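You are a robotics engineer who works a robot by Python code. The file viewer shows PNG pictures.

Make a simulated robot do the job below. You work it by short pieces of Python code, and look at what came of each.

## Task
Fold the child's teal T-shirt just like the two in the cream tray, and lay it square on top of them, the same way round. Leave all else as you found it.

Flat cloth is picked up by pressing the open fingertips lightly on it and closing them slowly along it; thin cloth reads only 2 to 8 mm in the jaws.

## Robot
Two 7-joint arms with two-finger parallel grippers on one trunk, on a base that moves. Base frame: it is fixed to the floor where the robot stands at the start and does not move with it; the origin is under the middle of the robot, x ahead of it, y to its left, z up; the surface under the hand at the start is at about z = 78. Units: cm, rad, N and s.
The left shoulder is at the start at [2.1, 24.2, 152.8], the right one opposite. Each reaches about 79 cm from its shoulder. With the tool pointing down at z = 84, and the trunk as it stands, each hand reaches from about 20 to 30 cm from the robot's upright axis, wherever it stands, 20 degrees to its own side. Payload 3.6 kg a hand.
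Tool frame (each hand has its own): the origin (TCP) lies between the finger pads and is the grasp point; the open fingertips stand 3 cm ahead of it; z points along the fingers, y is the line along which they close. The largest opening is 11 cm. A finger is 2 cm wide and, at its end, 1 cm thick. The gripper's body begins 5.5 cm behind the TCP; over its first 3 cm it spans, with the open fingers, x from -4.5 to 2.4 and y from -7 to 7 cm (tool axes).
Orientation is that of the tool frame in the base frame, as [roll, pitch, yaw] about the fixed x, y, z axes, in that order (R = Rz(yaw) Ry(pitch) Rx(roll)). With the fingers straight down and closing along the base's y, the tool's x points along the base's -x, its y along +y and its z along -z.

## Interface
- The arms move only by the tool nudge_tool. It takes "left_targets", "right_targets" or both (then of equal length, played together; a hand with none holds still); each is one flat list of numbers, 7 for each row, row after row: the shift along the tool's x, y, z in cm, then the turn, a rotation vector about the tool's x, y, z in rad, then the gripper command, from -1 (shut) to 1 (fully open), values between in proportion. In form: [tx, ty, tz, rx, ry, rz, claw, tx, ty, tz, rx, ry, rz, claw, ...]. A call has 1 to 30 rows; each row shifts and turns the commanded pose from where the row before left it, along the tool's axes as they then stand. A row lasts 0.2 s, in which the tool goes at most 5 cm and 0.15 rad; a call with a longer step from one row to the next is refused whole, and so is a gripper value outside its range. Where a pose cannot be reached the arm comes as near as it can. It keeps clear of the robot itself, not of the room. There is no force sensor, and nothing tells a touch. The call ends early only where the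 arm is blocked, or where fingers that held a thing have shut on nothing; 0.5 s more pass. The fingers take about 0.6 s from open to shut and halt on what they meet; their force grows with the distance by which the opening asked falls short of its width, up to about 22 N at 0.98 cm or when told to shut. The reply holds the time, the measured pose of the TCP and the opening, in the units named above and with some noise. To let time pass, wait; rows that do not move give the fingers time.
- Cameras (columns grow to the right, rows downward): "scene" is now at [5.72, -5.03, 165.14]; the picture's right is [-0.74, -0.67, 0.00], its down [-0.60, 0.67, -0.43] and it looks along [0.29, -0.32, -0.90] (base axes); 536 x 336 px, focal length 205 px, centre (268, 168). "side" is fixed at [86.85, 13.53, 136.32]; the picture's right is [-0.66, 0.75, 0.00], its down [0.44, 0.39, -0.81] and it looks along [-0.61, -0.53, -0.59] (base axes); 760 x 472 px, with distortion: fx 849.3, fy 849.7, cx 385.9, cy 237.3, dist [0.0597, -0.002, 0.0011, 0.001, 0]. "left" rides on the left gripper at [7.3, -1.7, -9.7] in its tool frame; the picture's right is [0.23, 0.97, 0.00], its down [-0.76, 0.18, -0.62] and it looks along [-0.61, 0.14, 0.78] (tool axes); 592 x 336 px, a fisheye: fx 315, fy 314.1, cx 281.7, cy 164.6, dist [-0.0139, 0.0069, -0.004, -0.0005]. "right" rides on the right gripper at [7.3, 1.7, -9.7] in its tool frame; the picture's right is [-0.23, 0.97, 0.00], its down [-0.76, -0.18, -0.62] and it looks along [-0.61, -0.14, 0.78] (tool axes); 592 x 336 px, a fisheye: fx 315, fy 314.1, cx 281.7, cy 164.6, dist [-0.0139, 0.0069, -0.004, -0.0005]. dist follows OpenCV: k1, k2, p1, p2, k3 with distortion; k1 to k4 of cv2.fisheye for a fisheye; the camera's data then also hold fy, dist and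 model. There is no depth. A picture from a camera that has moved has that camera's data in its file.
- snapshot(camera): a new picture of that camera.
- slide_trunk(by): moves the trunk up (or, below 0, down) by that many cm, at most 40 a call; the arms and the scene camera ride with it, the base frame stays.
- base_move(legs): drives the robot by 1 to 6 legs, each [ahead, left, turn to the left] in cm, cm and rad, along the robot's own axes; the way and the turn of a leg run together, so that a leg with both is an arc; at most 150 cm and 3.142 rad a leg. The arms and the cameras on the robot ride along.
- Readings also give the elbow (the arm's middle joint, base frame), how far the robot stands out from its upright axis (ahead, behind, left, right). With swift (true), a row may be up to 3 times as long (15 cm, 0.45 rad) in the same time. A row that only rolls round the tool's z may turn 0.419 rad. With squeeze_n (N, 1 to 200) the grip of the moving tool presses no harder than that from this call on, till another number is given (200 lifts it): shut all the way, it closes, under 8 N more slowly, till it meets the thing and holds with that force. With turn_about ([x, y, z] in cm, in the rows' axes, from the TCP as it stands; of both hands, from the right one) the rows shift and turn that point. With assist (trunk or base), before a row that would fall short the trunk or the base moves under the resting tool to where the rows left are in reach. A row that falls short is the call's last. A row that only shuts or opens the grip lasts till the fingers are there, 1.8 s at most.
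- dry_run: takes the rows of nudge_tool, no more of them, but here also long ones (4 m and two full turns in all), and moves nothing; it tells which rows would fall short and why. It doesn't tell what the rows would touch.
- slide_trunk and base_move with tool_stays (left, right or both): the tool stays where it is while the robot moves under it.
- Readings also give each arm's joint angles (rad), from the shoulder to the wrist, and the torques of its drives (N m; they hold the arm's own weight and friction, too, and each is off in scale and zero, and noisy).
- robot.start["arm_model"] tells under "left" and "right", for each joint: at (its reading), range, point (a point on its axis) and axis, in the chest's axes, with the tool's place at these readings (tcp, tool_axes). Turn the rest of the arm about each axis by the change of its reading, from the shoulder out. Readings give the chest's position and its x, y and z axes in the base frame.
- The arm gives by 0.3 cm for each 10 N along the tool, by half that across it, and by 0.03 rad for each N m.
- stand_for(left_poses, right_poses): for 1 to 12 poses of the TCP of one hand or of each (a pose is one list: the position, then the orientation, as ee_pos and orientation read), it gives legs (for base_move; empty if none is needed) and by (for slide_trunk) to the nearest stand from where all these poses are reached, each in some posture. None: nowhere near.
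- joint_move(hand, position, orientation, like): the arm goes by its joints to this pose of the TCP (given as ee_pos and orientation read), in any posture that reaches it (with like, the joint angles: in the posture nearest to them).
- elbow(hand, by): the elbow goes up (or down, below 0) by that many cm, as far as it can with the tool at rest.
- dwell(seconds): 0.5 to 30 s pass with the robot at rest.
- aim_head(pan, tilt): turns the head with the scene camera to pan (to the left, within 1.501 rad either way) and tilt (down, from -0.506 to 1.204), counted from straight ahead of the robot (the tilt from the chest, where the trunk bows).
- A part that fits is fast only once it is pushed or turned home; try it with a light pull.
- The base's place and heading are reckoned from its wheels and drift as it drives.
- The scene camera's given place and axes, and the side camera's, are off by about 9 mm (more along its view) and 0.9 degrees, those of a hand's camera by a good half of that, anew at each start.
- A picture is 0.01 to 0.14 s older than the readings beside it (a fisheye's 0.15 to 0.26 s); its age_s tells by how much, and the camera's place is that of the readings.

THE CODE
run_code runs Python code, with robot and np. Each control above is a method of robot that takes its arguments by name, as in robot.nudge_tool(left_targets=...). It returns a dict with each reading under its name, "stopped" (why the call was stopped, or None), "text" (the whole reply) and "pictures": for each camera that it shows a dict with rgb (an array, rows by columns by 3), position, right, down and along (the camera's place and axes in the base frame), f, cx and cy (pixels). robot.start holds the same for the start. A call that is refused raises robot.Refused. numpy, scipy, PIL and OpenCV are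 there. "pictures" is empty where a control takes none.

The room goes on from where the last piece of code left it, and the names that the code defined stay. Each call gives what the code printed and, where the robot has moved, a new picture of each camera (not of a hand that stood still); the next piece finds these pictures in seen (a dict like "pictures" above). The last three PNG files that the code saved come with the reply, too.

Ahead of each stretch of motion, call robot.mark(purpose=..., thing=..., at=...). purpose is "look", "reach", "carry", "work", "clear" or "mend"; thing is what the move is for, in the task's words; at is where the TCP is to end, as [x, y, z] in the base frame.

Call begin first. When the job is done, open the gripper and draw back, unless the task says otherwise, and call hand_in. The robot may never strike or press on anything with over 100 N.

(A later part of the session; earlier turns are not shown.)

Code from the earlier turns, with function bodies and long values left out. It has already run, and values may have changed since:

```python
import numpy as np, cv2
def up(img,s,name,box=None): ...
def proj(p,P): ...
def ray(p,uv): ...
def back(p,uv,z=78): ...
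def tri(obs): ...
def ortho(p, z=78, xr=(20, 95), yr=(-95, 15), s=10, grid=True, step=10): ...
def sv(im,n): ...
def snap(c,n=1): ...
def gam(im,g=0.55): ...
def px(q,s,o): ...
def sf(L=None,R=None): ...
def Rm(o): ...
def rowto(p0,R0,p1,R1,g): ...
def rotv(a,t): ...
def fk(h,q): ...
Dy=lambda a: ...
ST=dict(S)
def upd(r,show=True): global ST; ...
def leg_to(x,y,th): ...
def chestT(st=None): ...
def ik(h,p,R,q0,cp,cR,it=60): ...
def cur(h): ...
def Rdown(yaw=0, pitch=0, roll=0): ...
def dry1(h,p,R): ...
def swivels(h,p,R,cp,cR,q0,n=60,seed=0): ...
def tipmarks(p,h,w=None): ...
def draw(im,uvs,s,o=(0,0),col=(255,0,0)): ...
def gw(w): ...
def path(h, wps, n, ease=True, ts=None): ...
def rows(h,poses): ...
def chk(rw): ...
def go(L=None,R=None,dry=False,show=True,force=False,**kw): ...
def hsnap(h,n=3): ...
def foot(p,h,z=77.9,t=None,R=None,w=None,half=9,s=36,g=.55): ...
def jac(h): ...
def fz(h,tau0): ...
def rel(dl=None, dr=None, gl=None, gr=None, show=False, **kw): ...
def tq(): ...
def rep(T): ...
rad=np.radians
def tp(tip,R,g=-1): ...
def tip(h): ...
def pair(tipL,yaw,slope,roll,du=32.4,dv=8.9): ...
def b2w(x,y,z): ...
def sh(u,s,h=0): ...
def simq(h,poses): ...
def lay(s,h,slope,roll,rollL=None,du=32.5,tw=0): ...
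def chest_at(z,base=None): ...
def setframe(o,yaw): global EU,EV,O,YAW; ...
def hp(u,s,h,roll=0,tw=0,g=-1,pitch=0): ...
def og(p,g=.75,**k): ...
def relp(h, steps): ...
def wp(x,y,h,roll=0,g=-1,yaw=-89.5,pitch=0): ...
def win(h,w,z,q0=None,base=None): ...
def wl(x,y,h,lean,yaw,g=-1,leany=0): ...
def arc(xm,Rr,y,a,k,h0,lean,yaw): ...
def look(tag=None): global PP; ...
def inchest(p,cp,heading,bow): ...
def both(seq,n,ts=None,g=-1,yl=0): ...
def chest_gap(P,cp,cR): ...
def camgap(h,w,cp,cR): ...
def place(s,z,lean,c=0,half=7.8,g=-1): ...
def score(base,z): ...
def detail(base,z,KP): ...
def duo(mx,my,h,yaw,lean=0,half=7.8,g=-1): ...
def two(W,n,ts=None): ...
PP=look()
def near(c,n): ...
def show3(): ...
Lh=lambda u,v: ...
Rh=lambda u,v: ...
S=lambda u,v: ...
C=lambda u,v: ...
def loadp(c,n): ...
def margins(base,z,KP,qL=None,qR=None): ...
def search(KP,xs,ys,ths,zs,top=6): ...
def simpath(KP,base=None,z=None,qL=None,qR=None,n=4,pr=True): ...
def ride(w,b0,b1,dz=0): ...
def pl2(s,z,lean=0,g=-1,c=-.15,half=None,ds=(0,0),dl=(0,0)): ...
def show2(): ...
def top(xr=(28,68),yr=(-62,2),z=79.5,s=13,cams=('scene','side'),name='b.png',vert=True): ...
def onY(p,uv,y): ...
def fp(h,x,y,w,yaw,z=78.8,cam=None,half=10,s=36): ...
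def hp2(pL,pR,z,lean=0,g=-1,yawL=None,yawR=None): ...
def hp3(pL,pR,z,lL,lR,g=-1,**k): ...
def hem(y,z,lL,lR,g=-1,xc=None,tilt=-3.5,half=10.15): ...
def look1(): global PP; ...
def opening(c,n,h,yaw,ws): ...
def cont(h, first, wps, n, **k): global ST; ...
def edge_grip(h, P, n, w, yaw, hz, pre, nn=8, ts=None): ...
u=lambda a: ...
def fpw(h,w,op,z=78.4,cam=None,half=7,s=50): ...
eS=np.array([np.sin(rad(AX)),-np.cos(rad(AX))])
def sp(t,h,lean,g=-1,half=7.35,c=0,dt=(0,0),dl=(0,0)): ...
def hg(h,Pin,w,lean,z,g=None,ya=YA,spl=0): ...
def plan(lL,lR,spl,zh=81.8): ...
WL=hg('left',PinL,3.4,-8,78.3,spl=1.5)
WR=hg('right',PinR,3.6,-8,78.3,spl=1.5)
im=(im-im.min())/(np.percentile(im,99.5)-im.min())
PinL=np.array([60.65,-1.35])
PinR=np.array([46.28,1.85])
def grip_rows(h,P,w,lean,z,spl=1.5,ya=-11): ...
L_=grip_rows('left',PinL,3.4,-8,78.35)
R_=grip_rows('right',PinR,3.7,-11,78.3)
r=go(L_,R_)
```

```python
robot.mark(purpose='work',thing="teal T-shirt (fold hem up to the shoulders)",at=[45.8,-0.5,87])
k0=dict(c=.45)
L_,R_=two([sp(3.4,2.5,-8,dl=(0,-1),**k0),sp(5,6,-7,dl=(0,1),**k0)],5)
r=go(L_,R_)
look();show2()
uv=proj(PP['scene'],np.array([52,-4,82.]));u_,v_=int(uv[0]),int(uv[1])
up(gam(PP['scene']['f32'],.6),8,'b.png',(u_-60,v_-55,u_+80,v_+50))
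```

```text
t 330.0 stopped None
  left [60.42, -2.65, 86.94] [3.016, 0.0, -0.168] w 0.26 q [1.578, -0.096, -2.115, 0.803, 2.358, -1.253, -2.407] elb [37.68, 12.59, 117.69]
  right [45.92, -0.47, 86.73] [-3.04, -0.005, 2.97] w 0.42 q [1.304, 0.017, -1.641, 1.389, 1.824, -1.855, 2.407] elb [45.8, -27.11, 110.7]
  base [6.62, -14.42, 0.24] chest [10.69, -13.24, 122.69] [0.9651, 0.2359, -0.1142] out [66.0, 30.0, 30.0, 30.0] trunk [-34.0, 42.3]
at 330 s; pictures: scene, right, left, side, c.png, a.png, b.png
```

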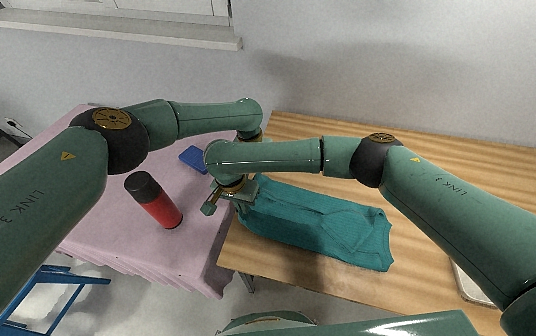

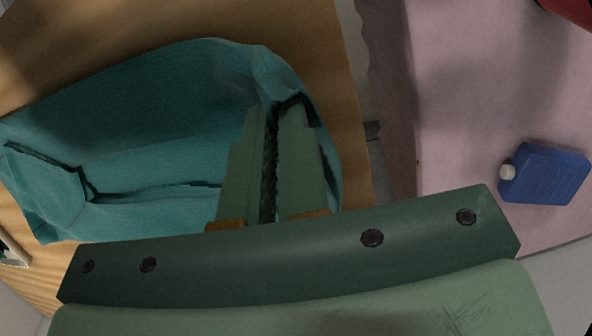

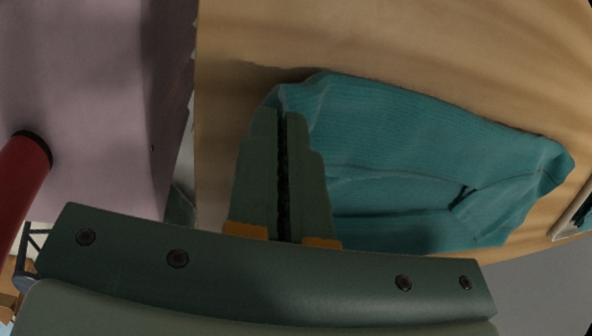

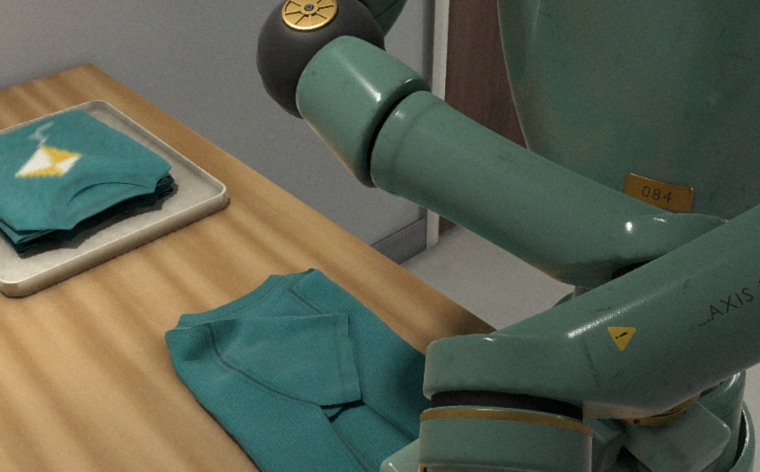

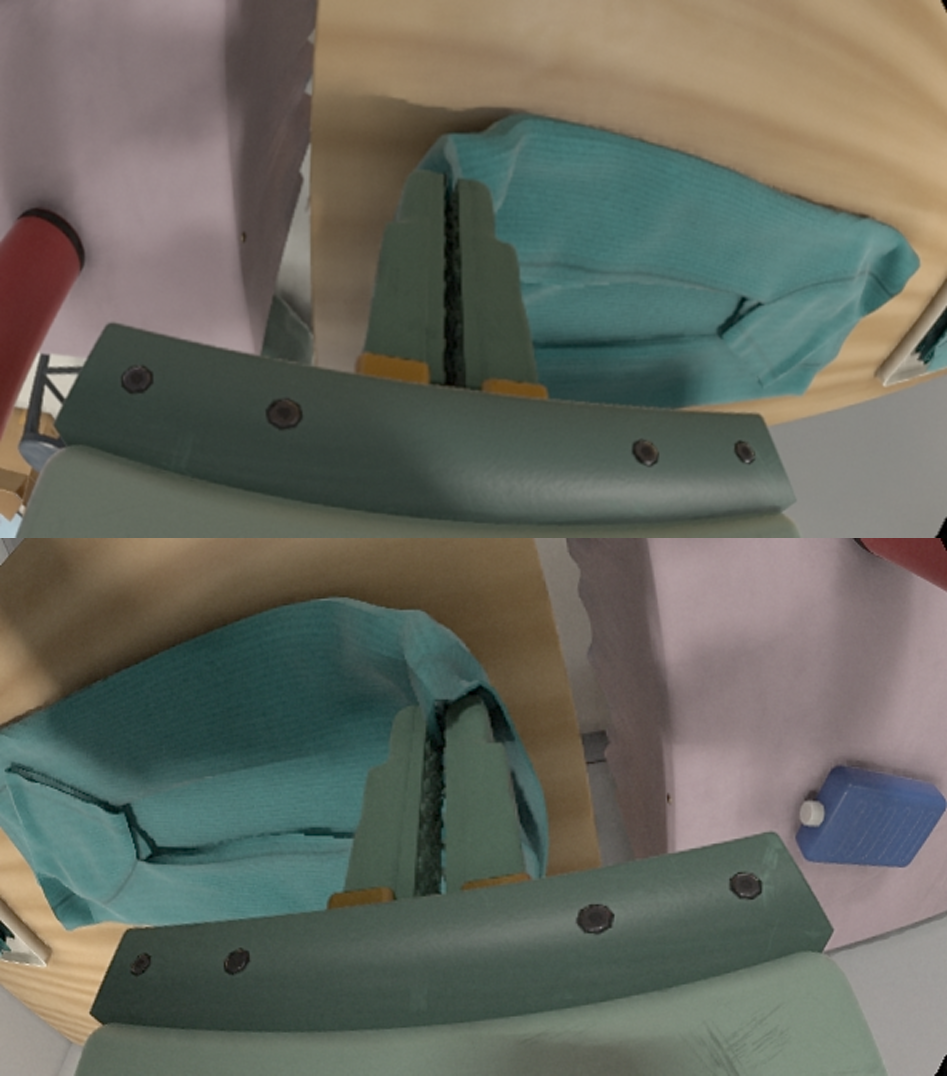

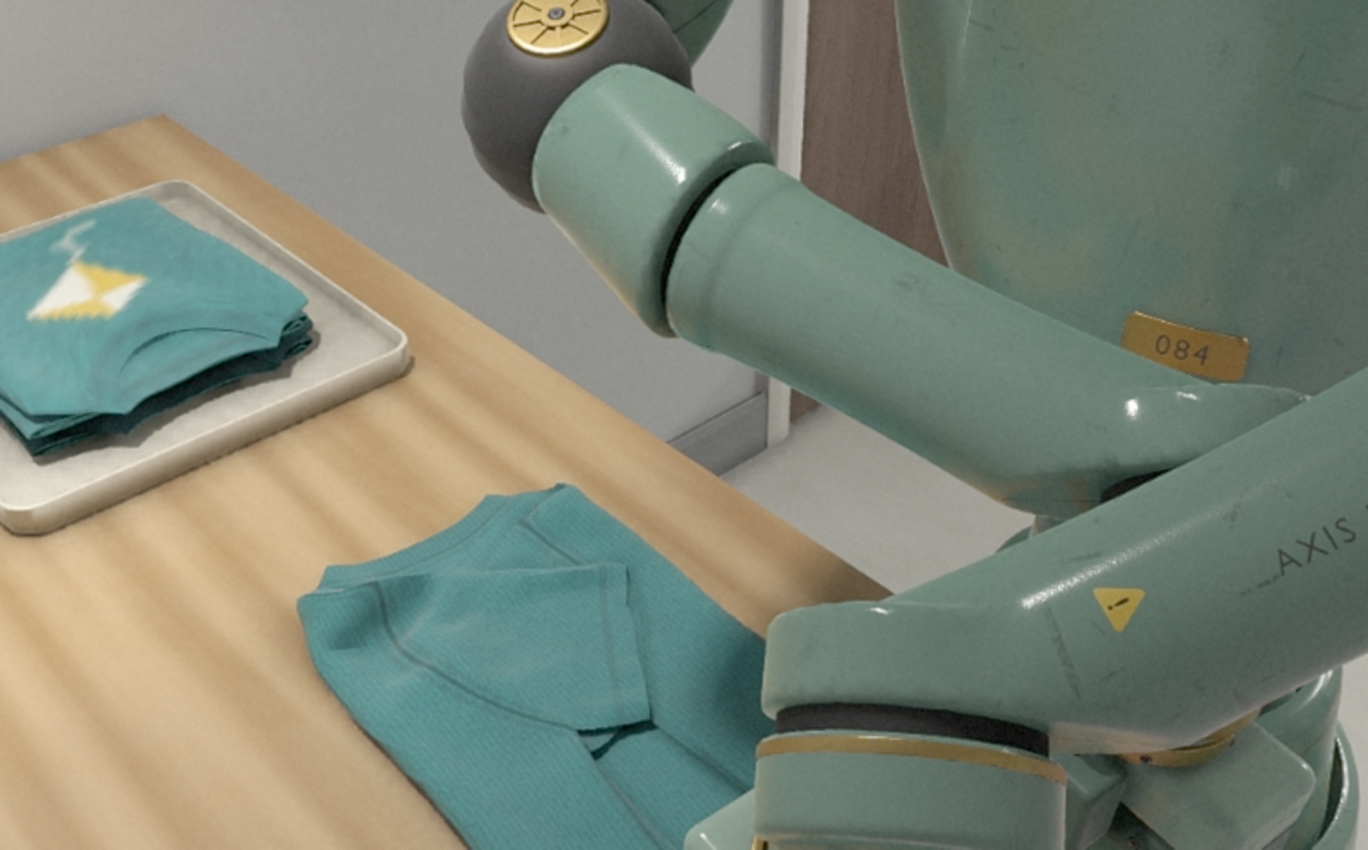

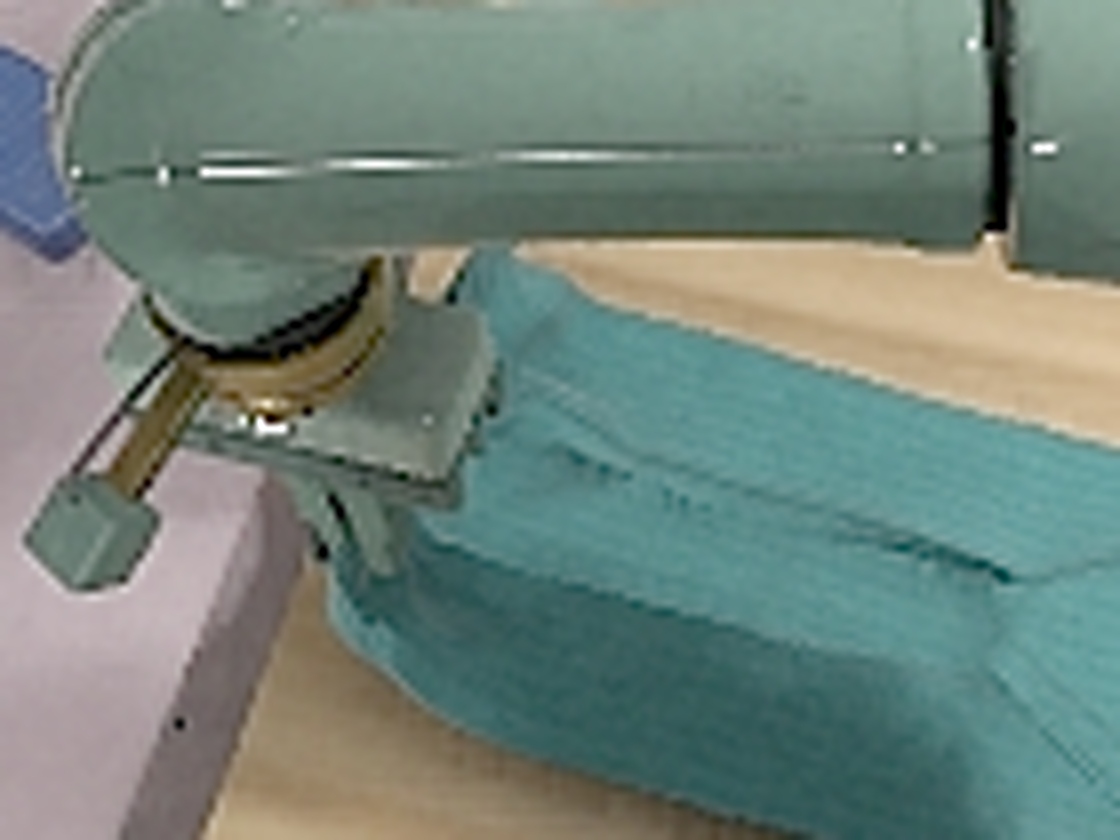

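```python
robot.mark(purpose='work',thing="teal T-shirt (fold hem up to the shoulders)",at=[41.2,-29,96])
L_,R_=two([sp(8,11.5,-4,**k0),sp(12,15,0,**k0)],6)
r=go(L_,R_)
if r:
    bx,by,bt=ST['robot x, y, heading']
    r=robot.base_move(legs=[leg_to(bx+22*eS[0],by+22*eS[1],bt)]);upd(r,True);print(r['text'].split('\n')[-1])
    look();show2();top(xr=(28,68),yr=(-56,2),z=79.5,s=12,vert=False)
```

```text
t 332.1 stopped None
  left [59.22, -9.89, 95.98] [3.138, -0.003, -0.167] w 0.24 q [1.738, -0.227, -2.0, 0.892, 2.335, -1.499, -2.056] elb [38.11, 8.49, 122.8]
  right [44.68, -7.36, 95.97] [-3.136, 0.002, 2.976] w 0.42 q [1.487, 0.316, -1.599, 1.895, 1.965, -1.885, 2.592] elb [49.09, -35.91, 116.3]
  base [6.62, -14.42, 0.24] chest [10.73, -13.21, 122.62] [0.965, 0.2359, -0.1149] out [62.0, 30.0, 31.0, 36.0] trunk [-34.0, 42.3]
t 334.6 stopped None
  left [55.84, -31.46, 96.01] [-3.14, 0.0, -0.168] w 0.24 q [1.738, -0.232, -2.002, 0.885, 2.34, -1.506, -2.054] elb [34.72, -13.09, 122.81]
  right [41.35, -28.94, 95.97] [-3.138, 0.002, 2.974] w 0.42 q [1.487, 0.318, -1.599, 1.897, 1.965, -1.885, 2.592] elb [45.6, -57.4, 116.3]
  base [3.5, -35.29, 0.238] chest [7.35, -34.68, 122.62] [0.9653, 0.2344, -0.1148] out [62.0, 32.0, 30.0, 36.0] trunk [-34.0, 42.3]
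head pan, tilt: [-0.101, 0.899]
at 335 s; pictures: scene, right, left, side, c.png, a.png, b.png
```

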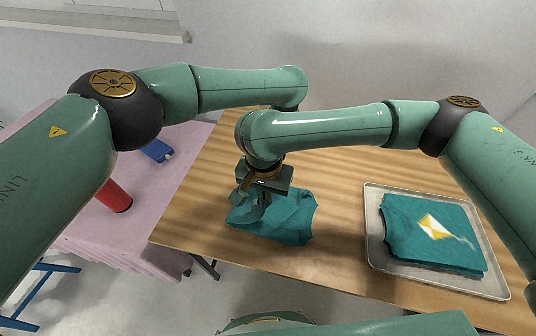

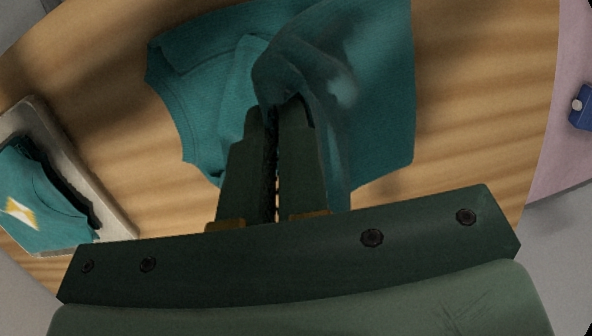

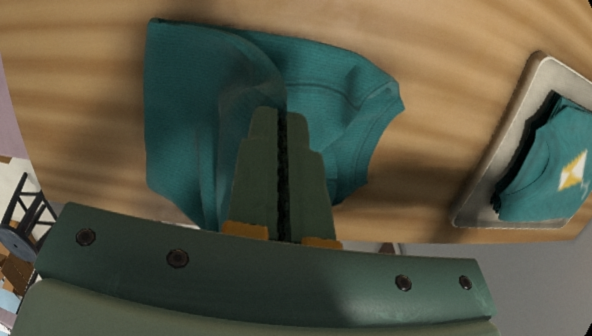

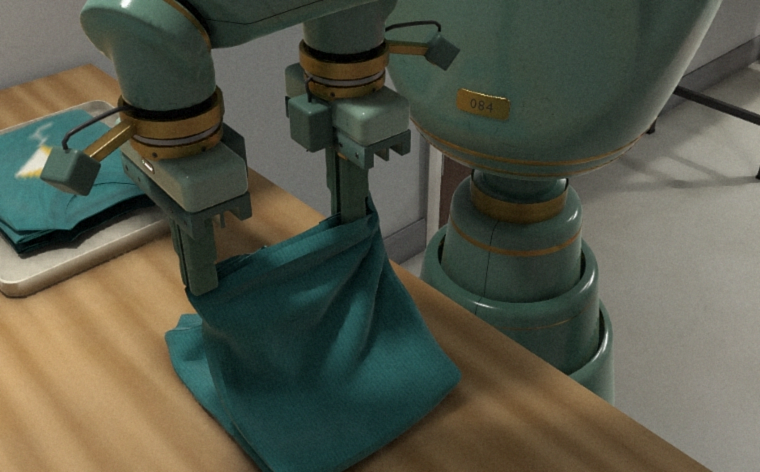

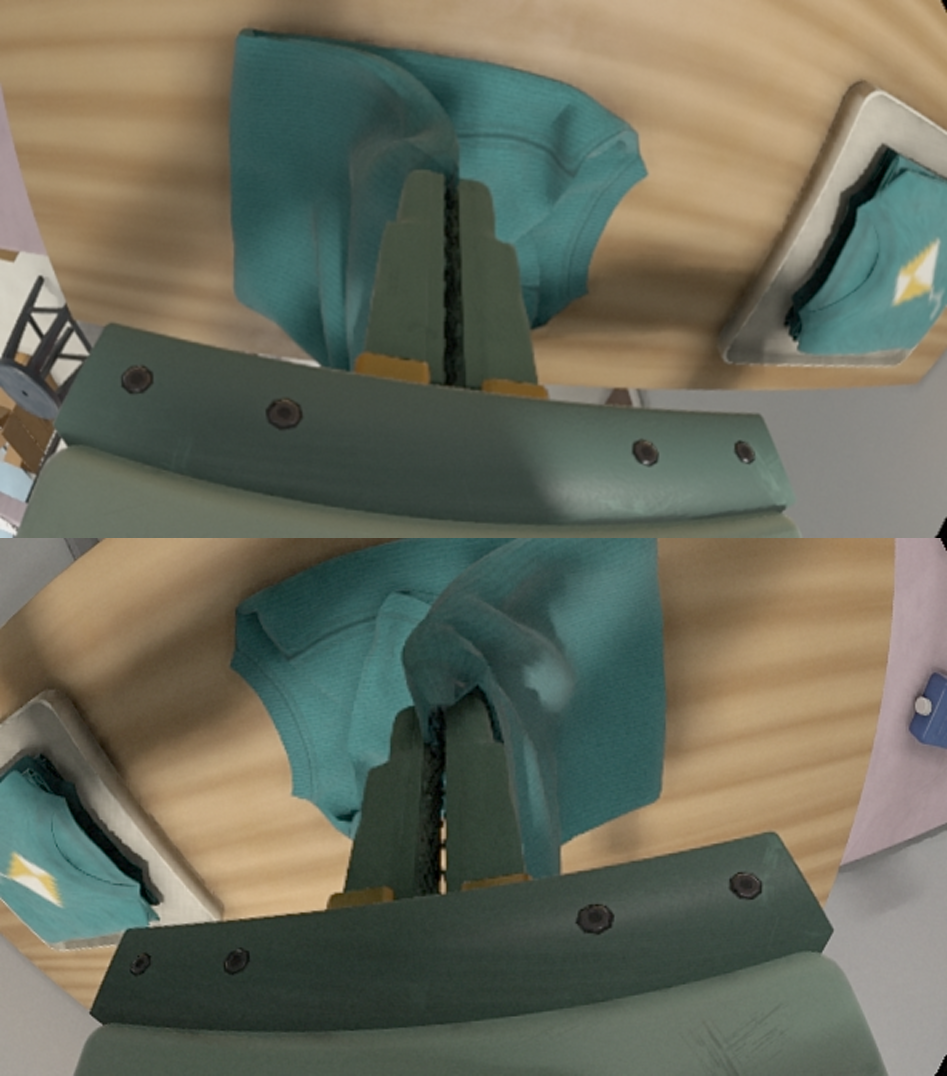

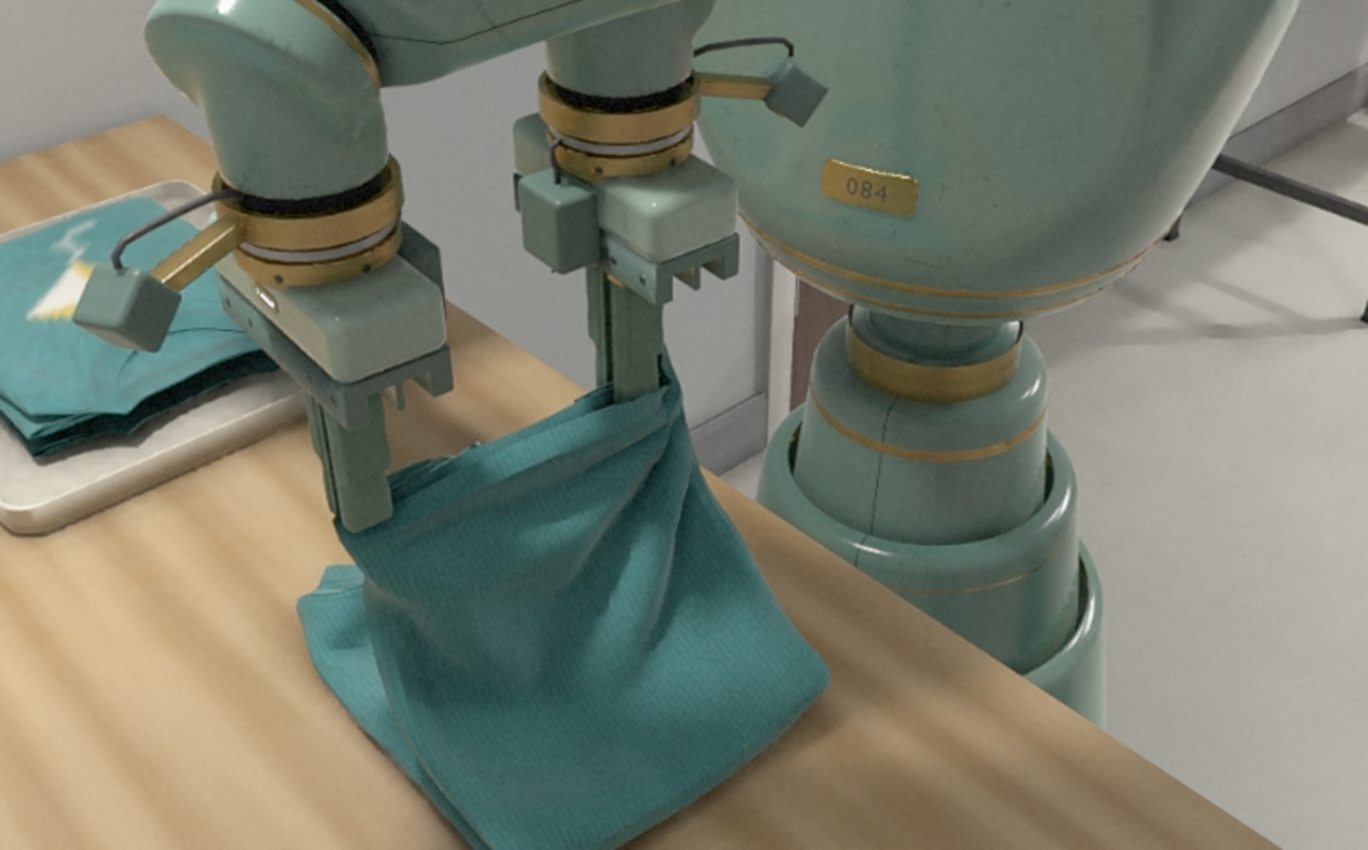

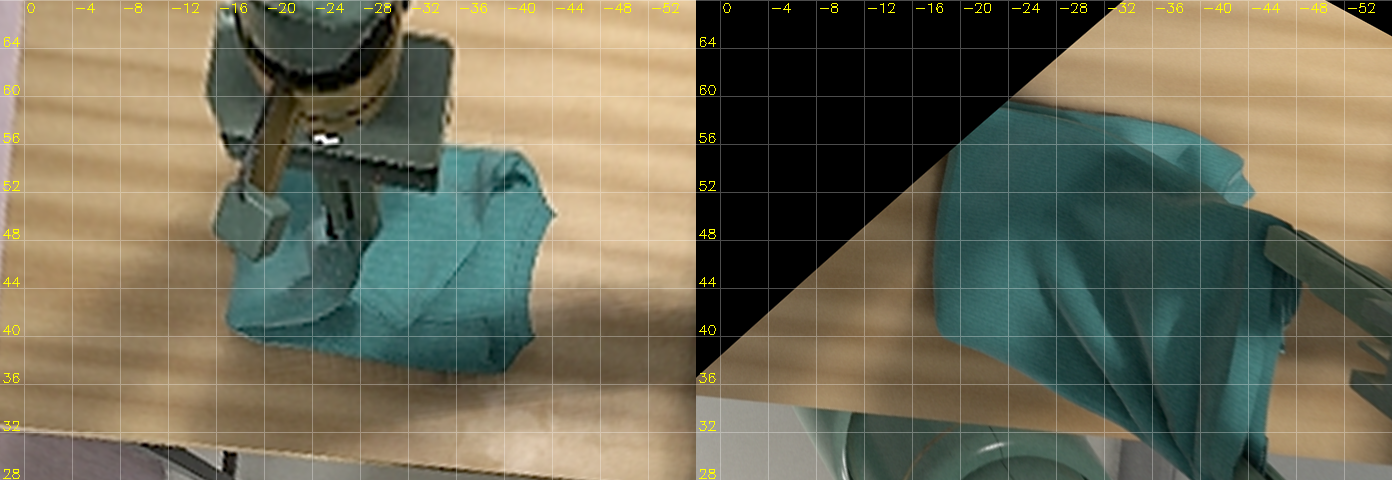

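```python
b0=np.array(ST['robot x, y, heading']);b1=np.array([7.5,-21,-.72])
lg=leg_to(*b1);print(lg)
def arcpose(b0,lg,f):
    t=lg[2]*f;V=np.array([[np.sin(t),-(1-np.cos(t))],[1-np.cos(t),np.sin(t)]])/lg[2]
    d=rotv([0,0,1],b0[2])[:2,:2]@V@np.array(lg[:2]);return (b0[0]+d[0],b0[1]+d[1],b0[2]+t)
qq={'left':ST['left_joint angles'],'right':ST['right_joint angles']}
now=[cur('left')+(-1,),cur('right')+(-1,)]
for f in np.linspace(.125,1,8):
    bb=arcpose(b0,lg,f);print(np.round(bb,2),end=' ');qq=simpath([now],base=bb,qL=qq['left'],qR=qq['right'],n=3)
a=og(PP['left'],z=78.6,xr=(32,64),yr=(-52,-12),s=20,step=2);b=og(PP['right'],z=78.6,xr=(32,64),yr=(-52,-12),s=20,step=2)
sv(np.hstack([a,b]),'a.png')
```

```text
[0.4923631235885711, 15.414436572242357, -0.958]
[  3.22 -33.38   0.12] [ 41. -29.  96.]  | l e0.0 q[ 1.79 -0.1  -2.03  1.06  2.32 -1.44 -1.94] el[ 38. -11. 124.] cam41.9 | r e0.0 q[ 1.48  0.25 -1.59  1.85  1.97 -1.9   2.51] el[ 43. -58. 116.] cam13.9
[  3.17 -31.46  -0.  ] [ 41. -29.  96.]  | l e0.0 q[ 1.83  0.02 -2.07  1.21  2.29 -1.38 -1.84] el[ 41.  -9. 125.] cam41.9 | r e0.0 q[ 1.47  0.16 -1.58  1.78  1.97 -1.92  2.41] el[ 40. -58. 116.] cam13.5
[  3.35 -29.54  -0.12] [ 41. -29.  96.]  | l e0.0 q[ 1.88  0.15 -2.11  1.34  2.26 -1.33 -1.74] el[ 44.  -8. 127.] cam41.7 | r e0.0 q[ 1.46  0.08 -1.57  1.72  1.97 -1.94  2.32] el[ 37. -57. 115.] cam12.9
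[  3.76 -27.66  -0.24] [ 41. -29.  96.]  | l e0.0 q[ 1.92  0.27 -2.16  1.48  2.23 -1.28 -1.64] el[ 47.  -7. 128.] cam41.2 | r e0.0 q[ 1.45 -0.   -1.56  1.67  1.96 -1.96  2.23] el[ 34. -57. 115.] cam12.2
[  4.38 -25.84  -0.36] [ 41. -29.  96.]  | l e0.0 q[ 1.97  0.38 -2.21  1.61  2.18 -1.23 -1.54] el[ 49.  -7. 129.] cam40.5 | r e0.0 q[ 1.43 -0.08 -1.56  1.61  1.96 -1.98  2.14] el[ 32. -56. 115.] cam11.3
[  5.23 -24.1   -0.48] [ 41. -29.  96.]  | l e0.0 q[ 2.02  0.5  -2.28  1.74  2.13 -1.18 -1.44] el[ 52.  -7. 130.] cam39.6 | r e0.0 q[ 1.42 -0.16 -1.56  1.57  1.95 -1.99  2.06] el[ 29. -55. 114.] cam10.3
[  6.27 -22.48  -0.6 ] [ 41. -29.  96.]  | l e0.0 q[ 2.08  0.61 -2.34  1.86  2.07 -1.15 -1.33] el[ 55.  -7. 131.] cam38.5 | r e0.0 q[ 1.4  -0.23 -1.56  1.53  1.95 -2.01  1.98] el[ 27. -54. 114.] cam9.2
[  7.5  -21.    -0.72] [ 41. -29.  96.]  | l e0.0 q[ 2.15  0.73 -2.42  1.99  2.   -1.13 -1.21] el[ 58.  -8. 131.] cam37.2 | r e0.0 q[ 1.39 -0.29 -1.56  1.5   1.94 -2.02  1.91] el[ 25. -53. 114.] cam7.9
at 335 s; pictures: a.png
```

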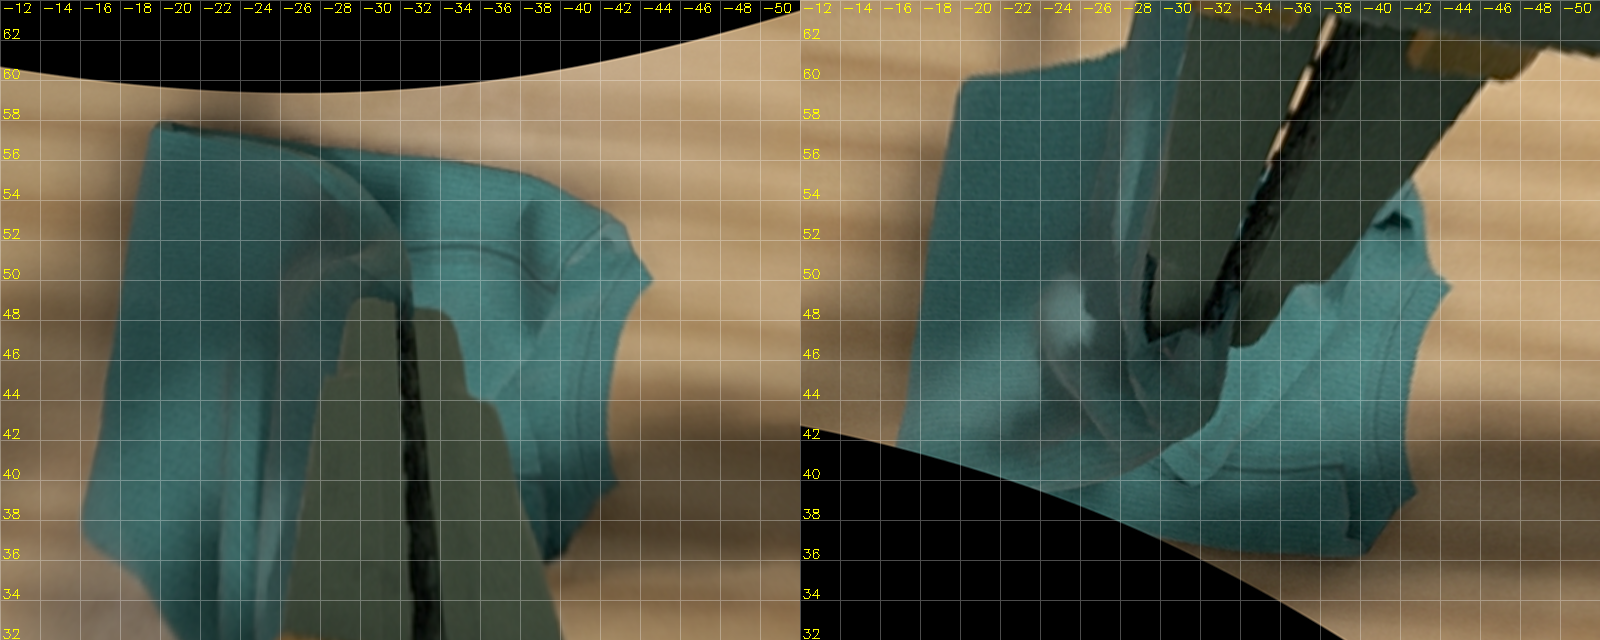

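```python
r=robot.base_move(legs=[leg_to(7.2,-20.5,-.71)],tool_stays='both');upd(r,True);print(r['text'].split('\n')[-1])
look();show2()
a=og(PP['left'],z=78.6,xr=(32,64),yr=(-52,-12),s=20,step=2);b=og(PP['right'],z=78.6,xr=(32,64),yr=(-52,-12),s=20,step=2)
sv(np.hstack([a,b]),'b.png')
```

```text
t 342.9 stopped None
  left [55.75, -31.7, 96.04] [3.141, 0.0, -0.166] w 0.26 q [2.124, 0.719, -2.396, 1.953, 2.025, -1.143, -1.241] elb [57.29, -7.51, 130.89]
  right [41.23, -29.22, 95.99] [-3.136, 0.003, 2.978] w 0.42 q [1.395, -0.288, -1.564, 1.489, 1.946, -2.009, 1.894] elb [24.7, -52.91, 113.98]
  base [7.17, -21.3, -0.705] chest [10.05, -24.09, 122.51] [0.7579, -0.6421, -0.1156] out [52.0, 32.0, 51.0, 31.0] trunk [-33.8, 42.5]
head pan, tilt: [-0.101, 0.899]
at 343 s; pictures: scene, side, c.png, a.png, b.png
```

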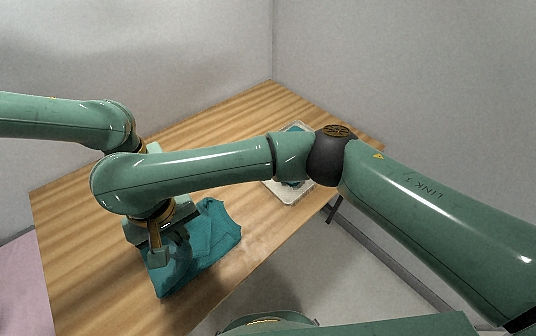

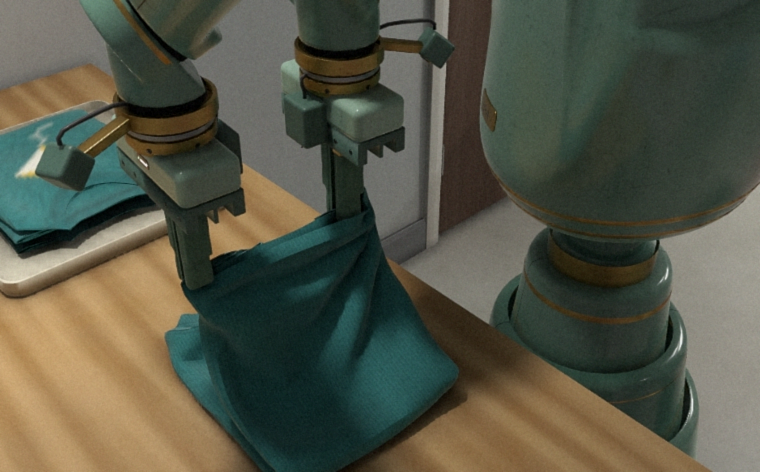

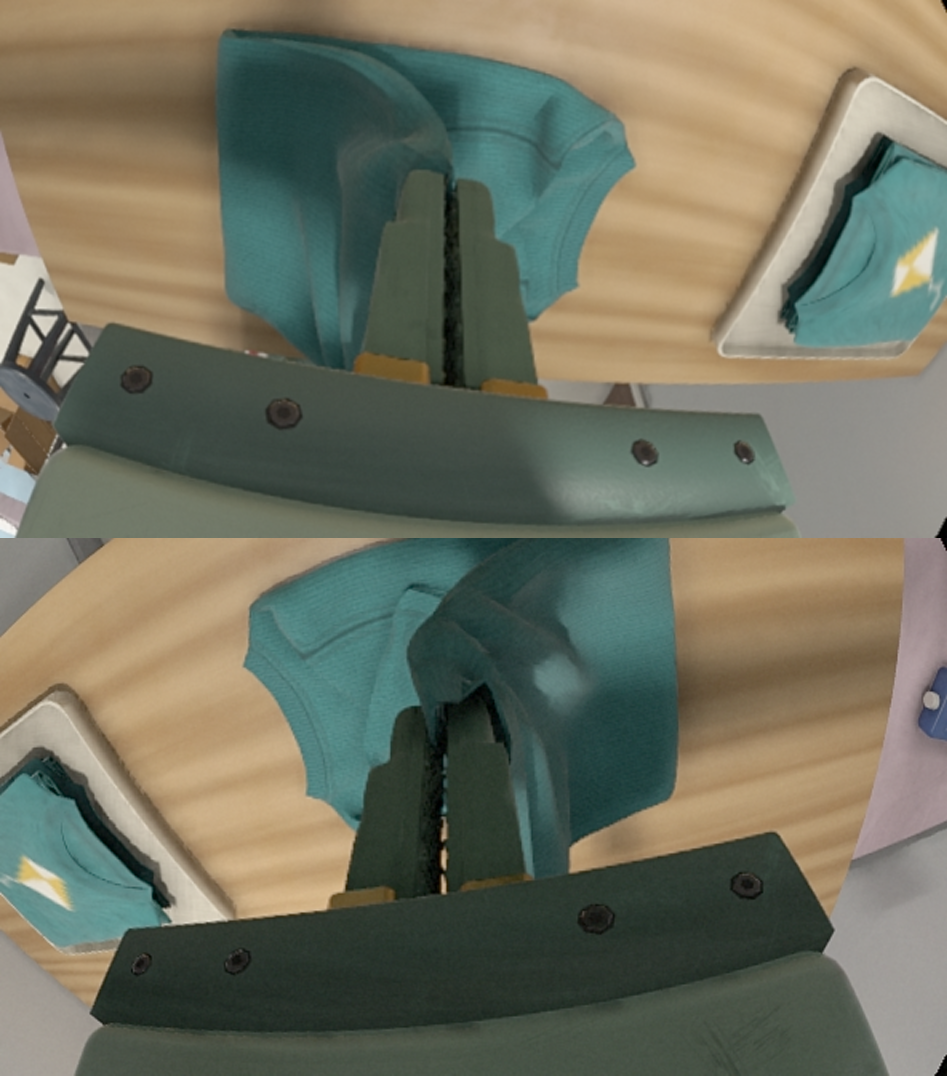

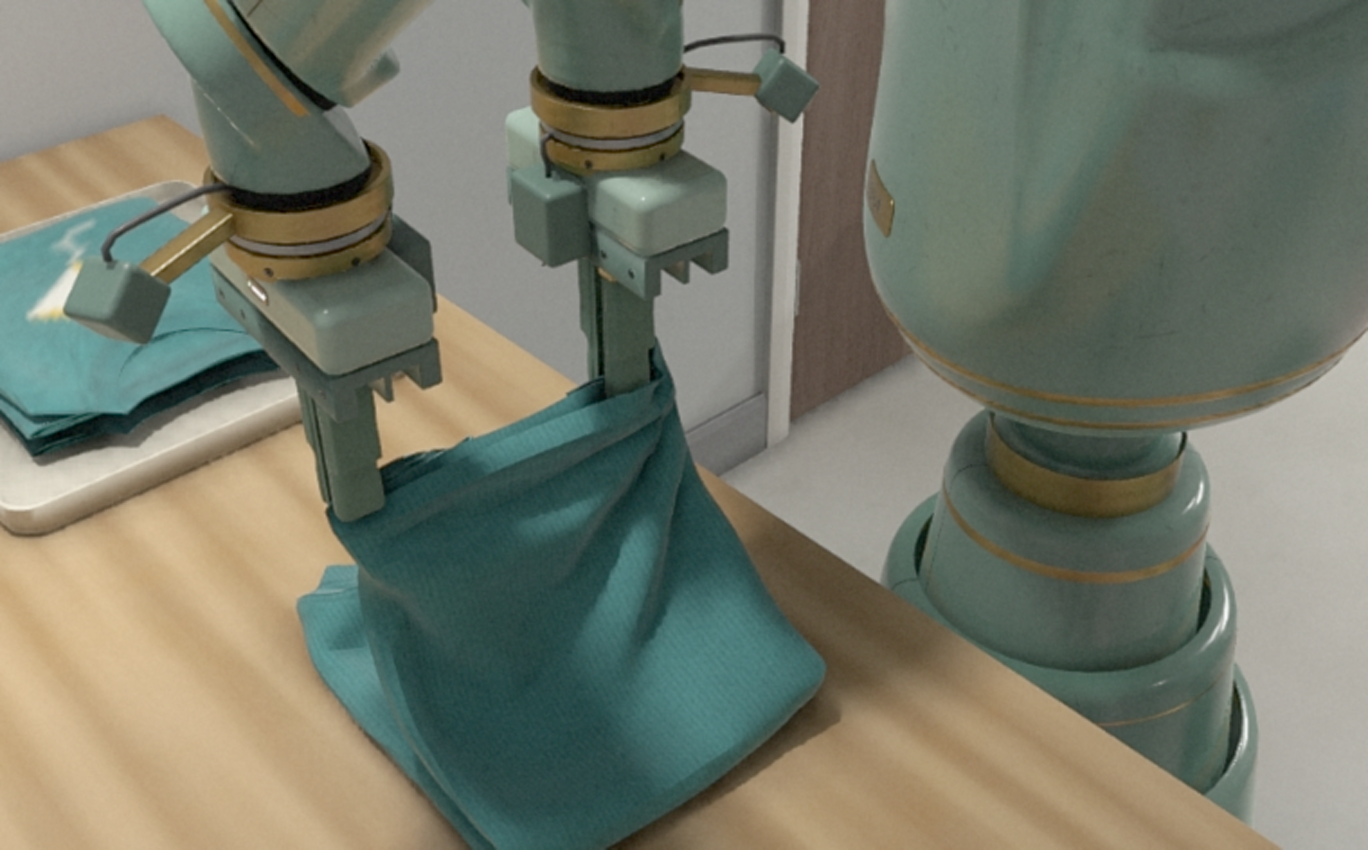

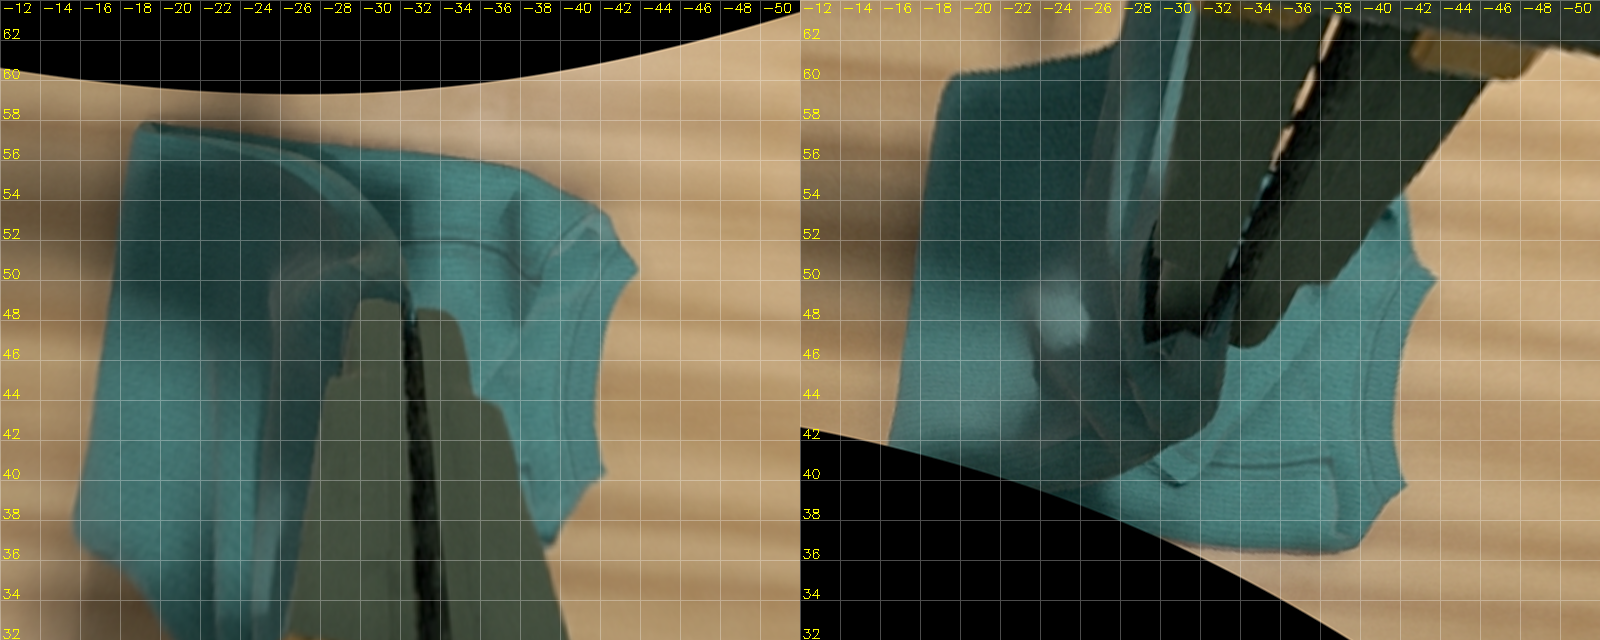

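```python
AX=-8.5;eS=np.array([np.sin(rad(AX)),-np.cos(rad(AX))]);nS=np.array([np.cos(rad(AX)),np.sin(rad(AX))])
M0=np.array([45.2,-43.1])-47.7*eS
def tc(p): d=np.array(p[:2])-M0;return round(float(d@eS),2),round(float(d@nS),2)
print(tc(tip('left')),tc(tip('right')))
k0=dict(c=.4,half=7.4)
robot.mark(purpose='work',thing="teal T-shirt (fold hem up to the shoulders)",at=[39,-38,83])
L_,R_=two([sp(39,10,7,**k0),sp(42.2,5,12,**k0),sp(43,2.2,14,**k0)],9)
r=go(L_,R_)
look();show2()
a=og(PP['left'],z=79.5,xr=(32,64),yr=(-52,-12),s=20,step=2);b=og(PP['right'],z=79.5,xr=(32,64),yr=(-52,-12),s=20,step=2)
c_=og(PP['side'],z=79.5,xr=(32,64),yr=(-52,-12),s=20,step=2);d_=og(PP['scene'],z=79.5,xr=(32,64),yr=(-52,-12),s=20,step=2)
sv(np.vstack([np.hstack([a,b]),np.hstack([c_,d_])]),'b.png')
```

```text
(34.87, 8.75) (34.58, -5.97)
t 345.1 stopped None
  left [53.56, -40.37, 83.08] [-2.896, 0.0, -0.148] w 0.24 q [1.607, 0.297, -2.169, 1.361, 2.046, -1.412, -1.121] elb [54.71, -21.28, 118.19]
  right [38.86, -38.26, 83.12] [2.897, 0.0, 2.992] w 0.42 q [1.021, 0.094, -1.471, 1.546, 1.573, -1.667, 1.351] elb [14.8, -59.89, 103.2]
  base [7.17, -21.3, -0.705] chest [10.05, -24.11, 122.5] [0.7579, -0.642, -0.1158] out [57.0, 32.0, 39.0, 31.0] trunk [-33.8, 42.5]
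at 346 s; pictures: scene, right, left, side, c.png, a.png, b.png
```

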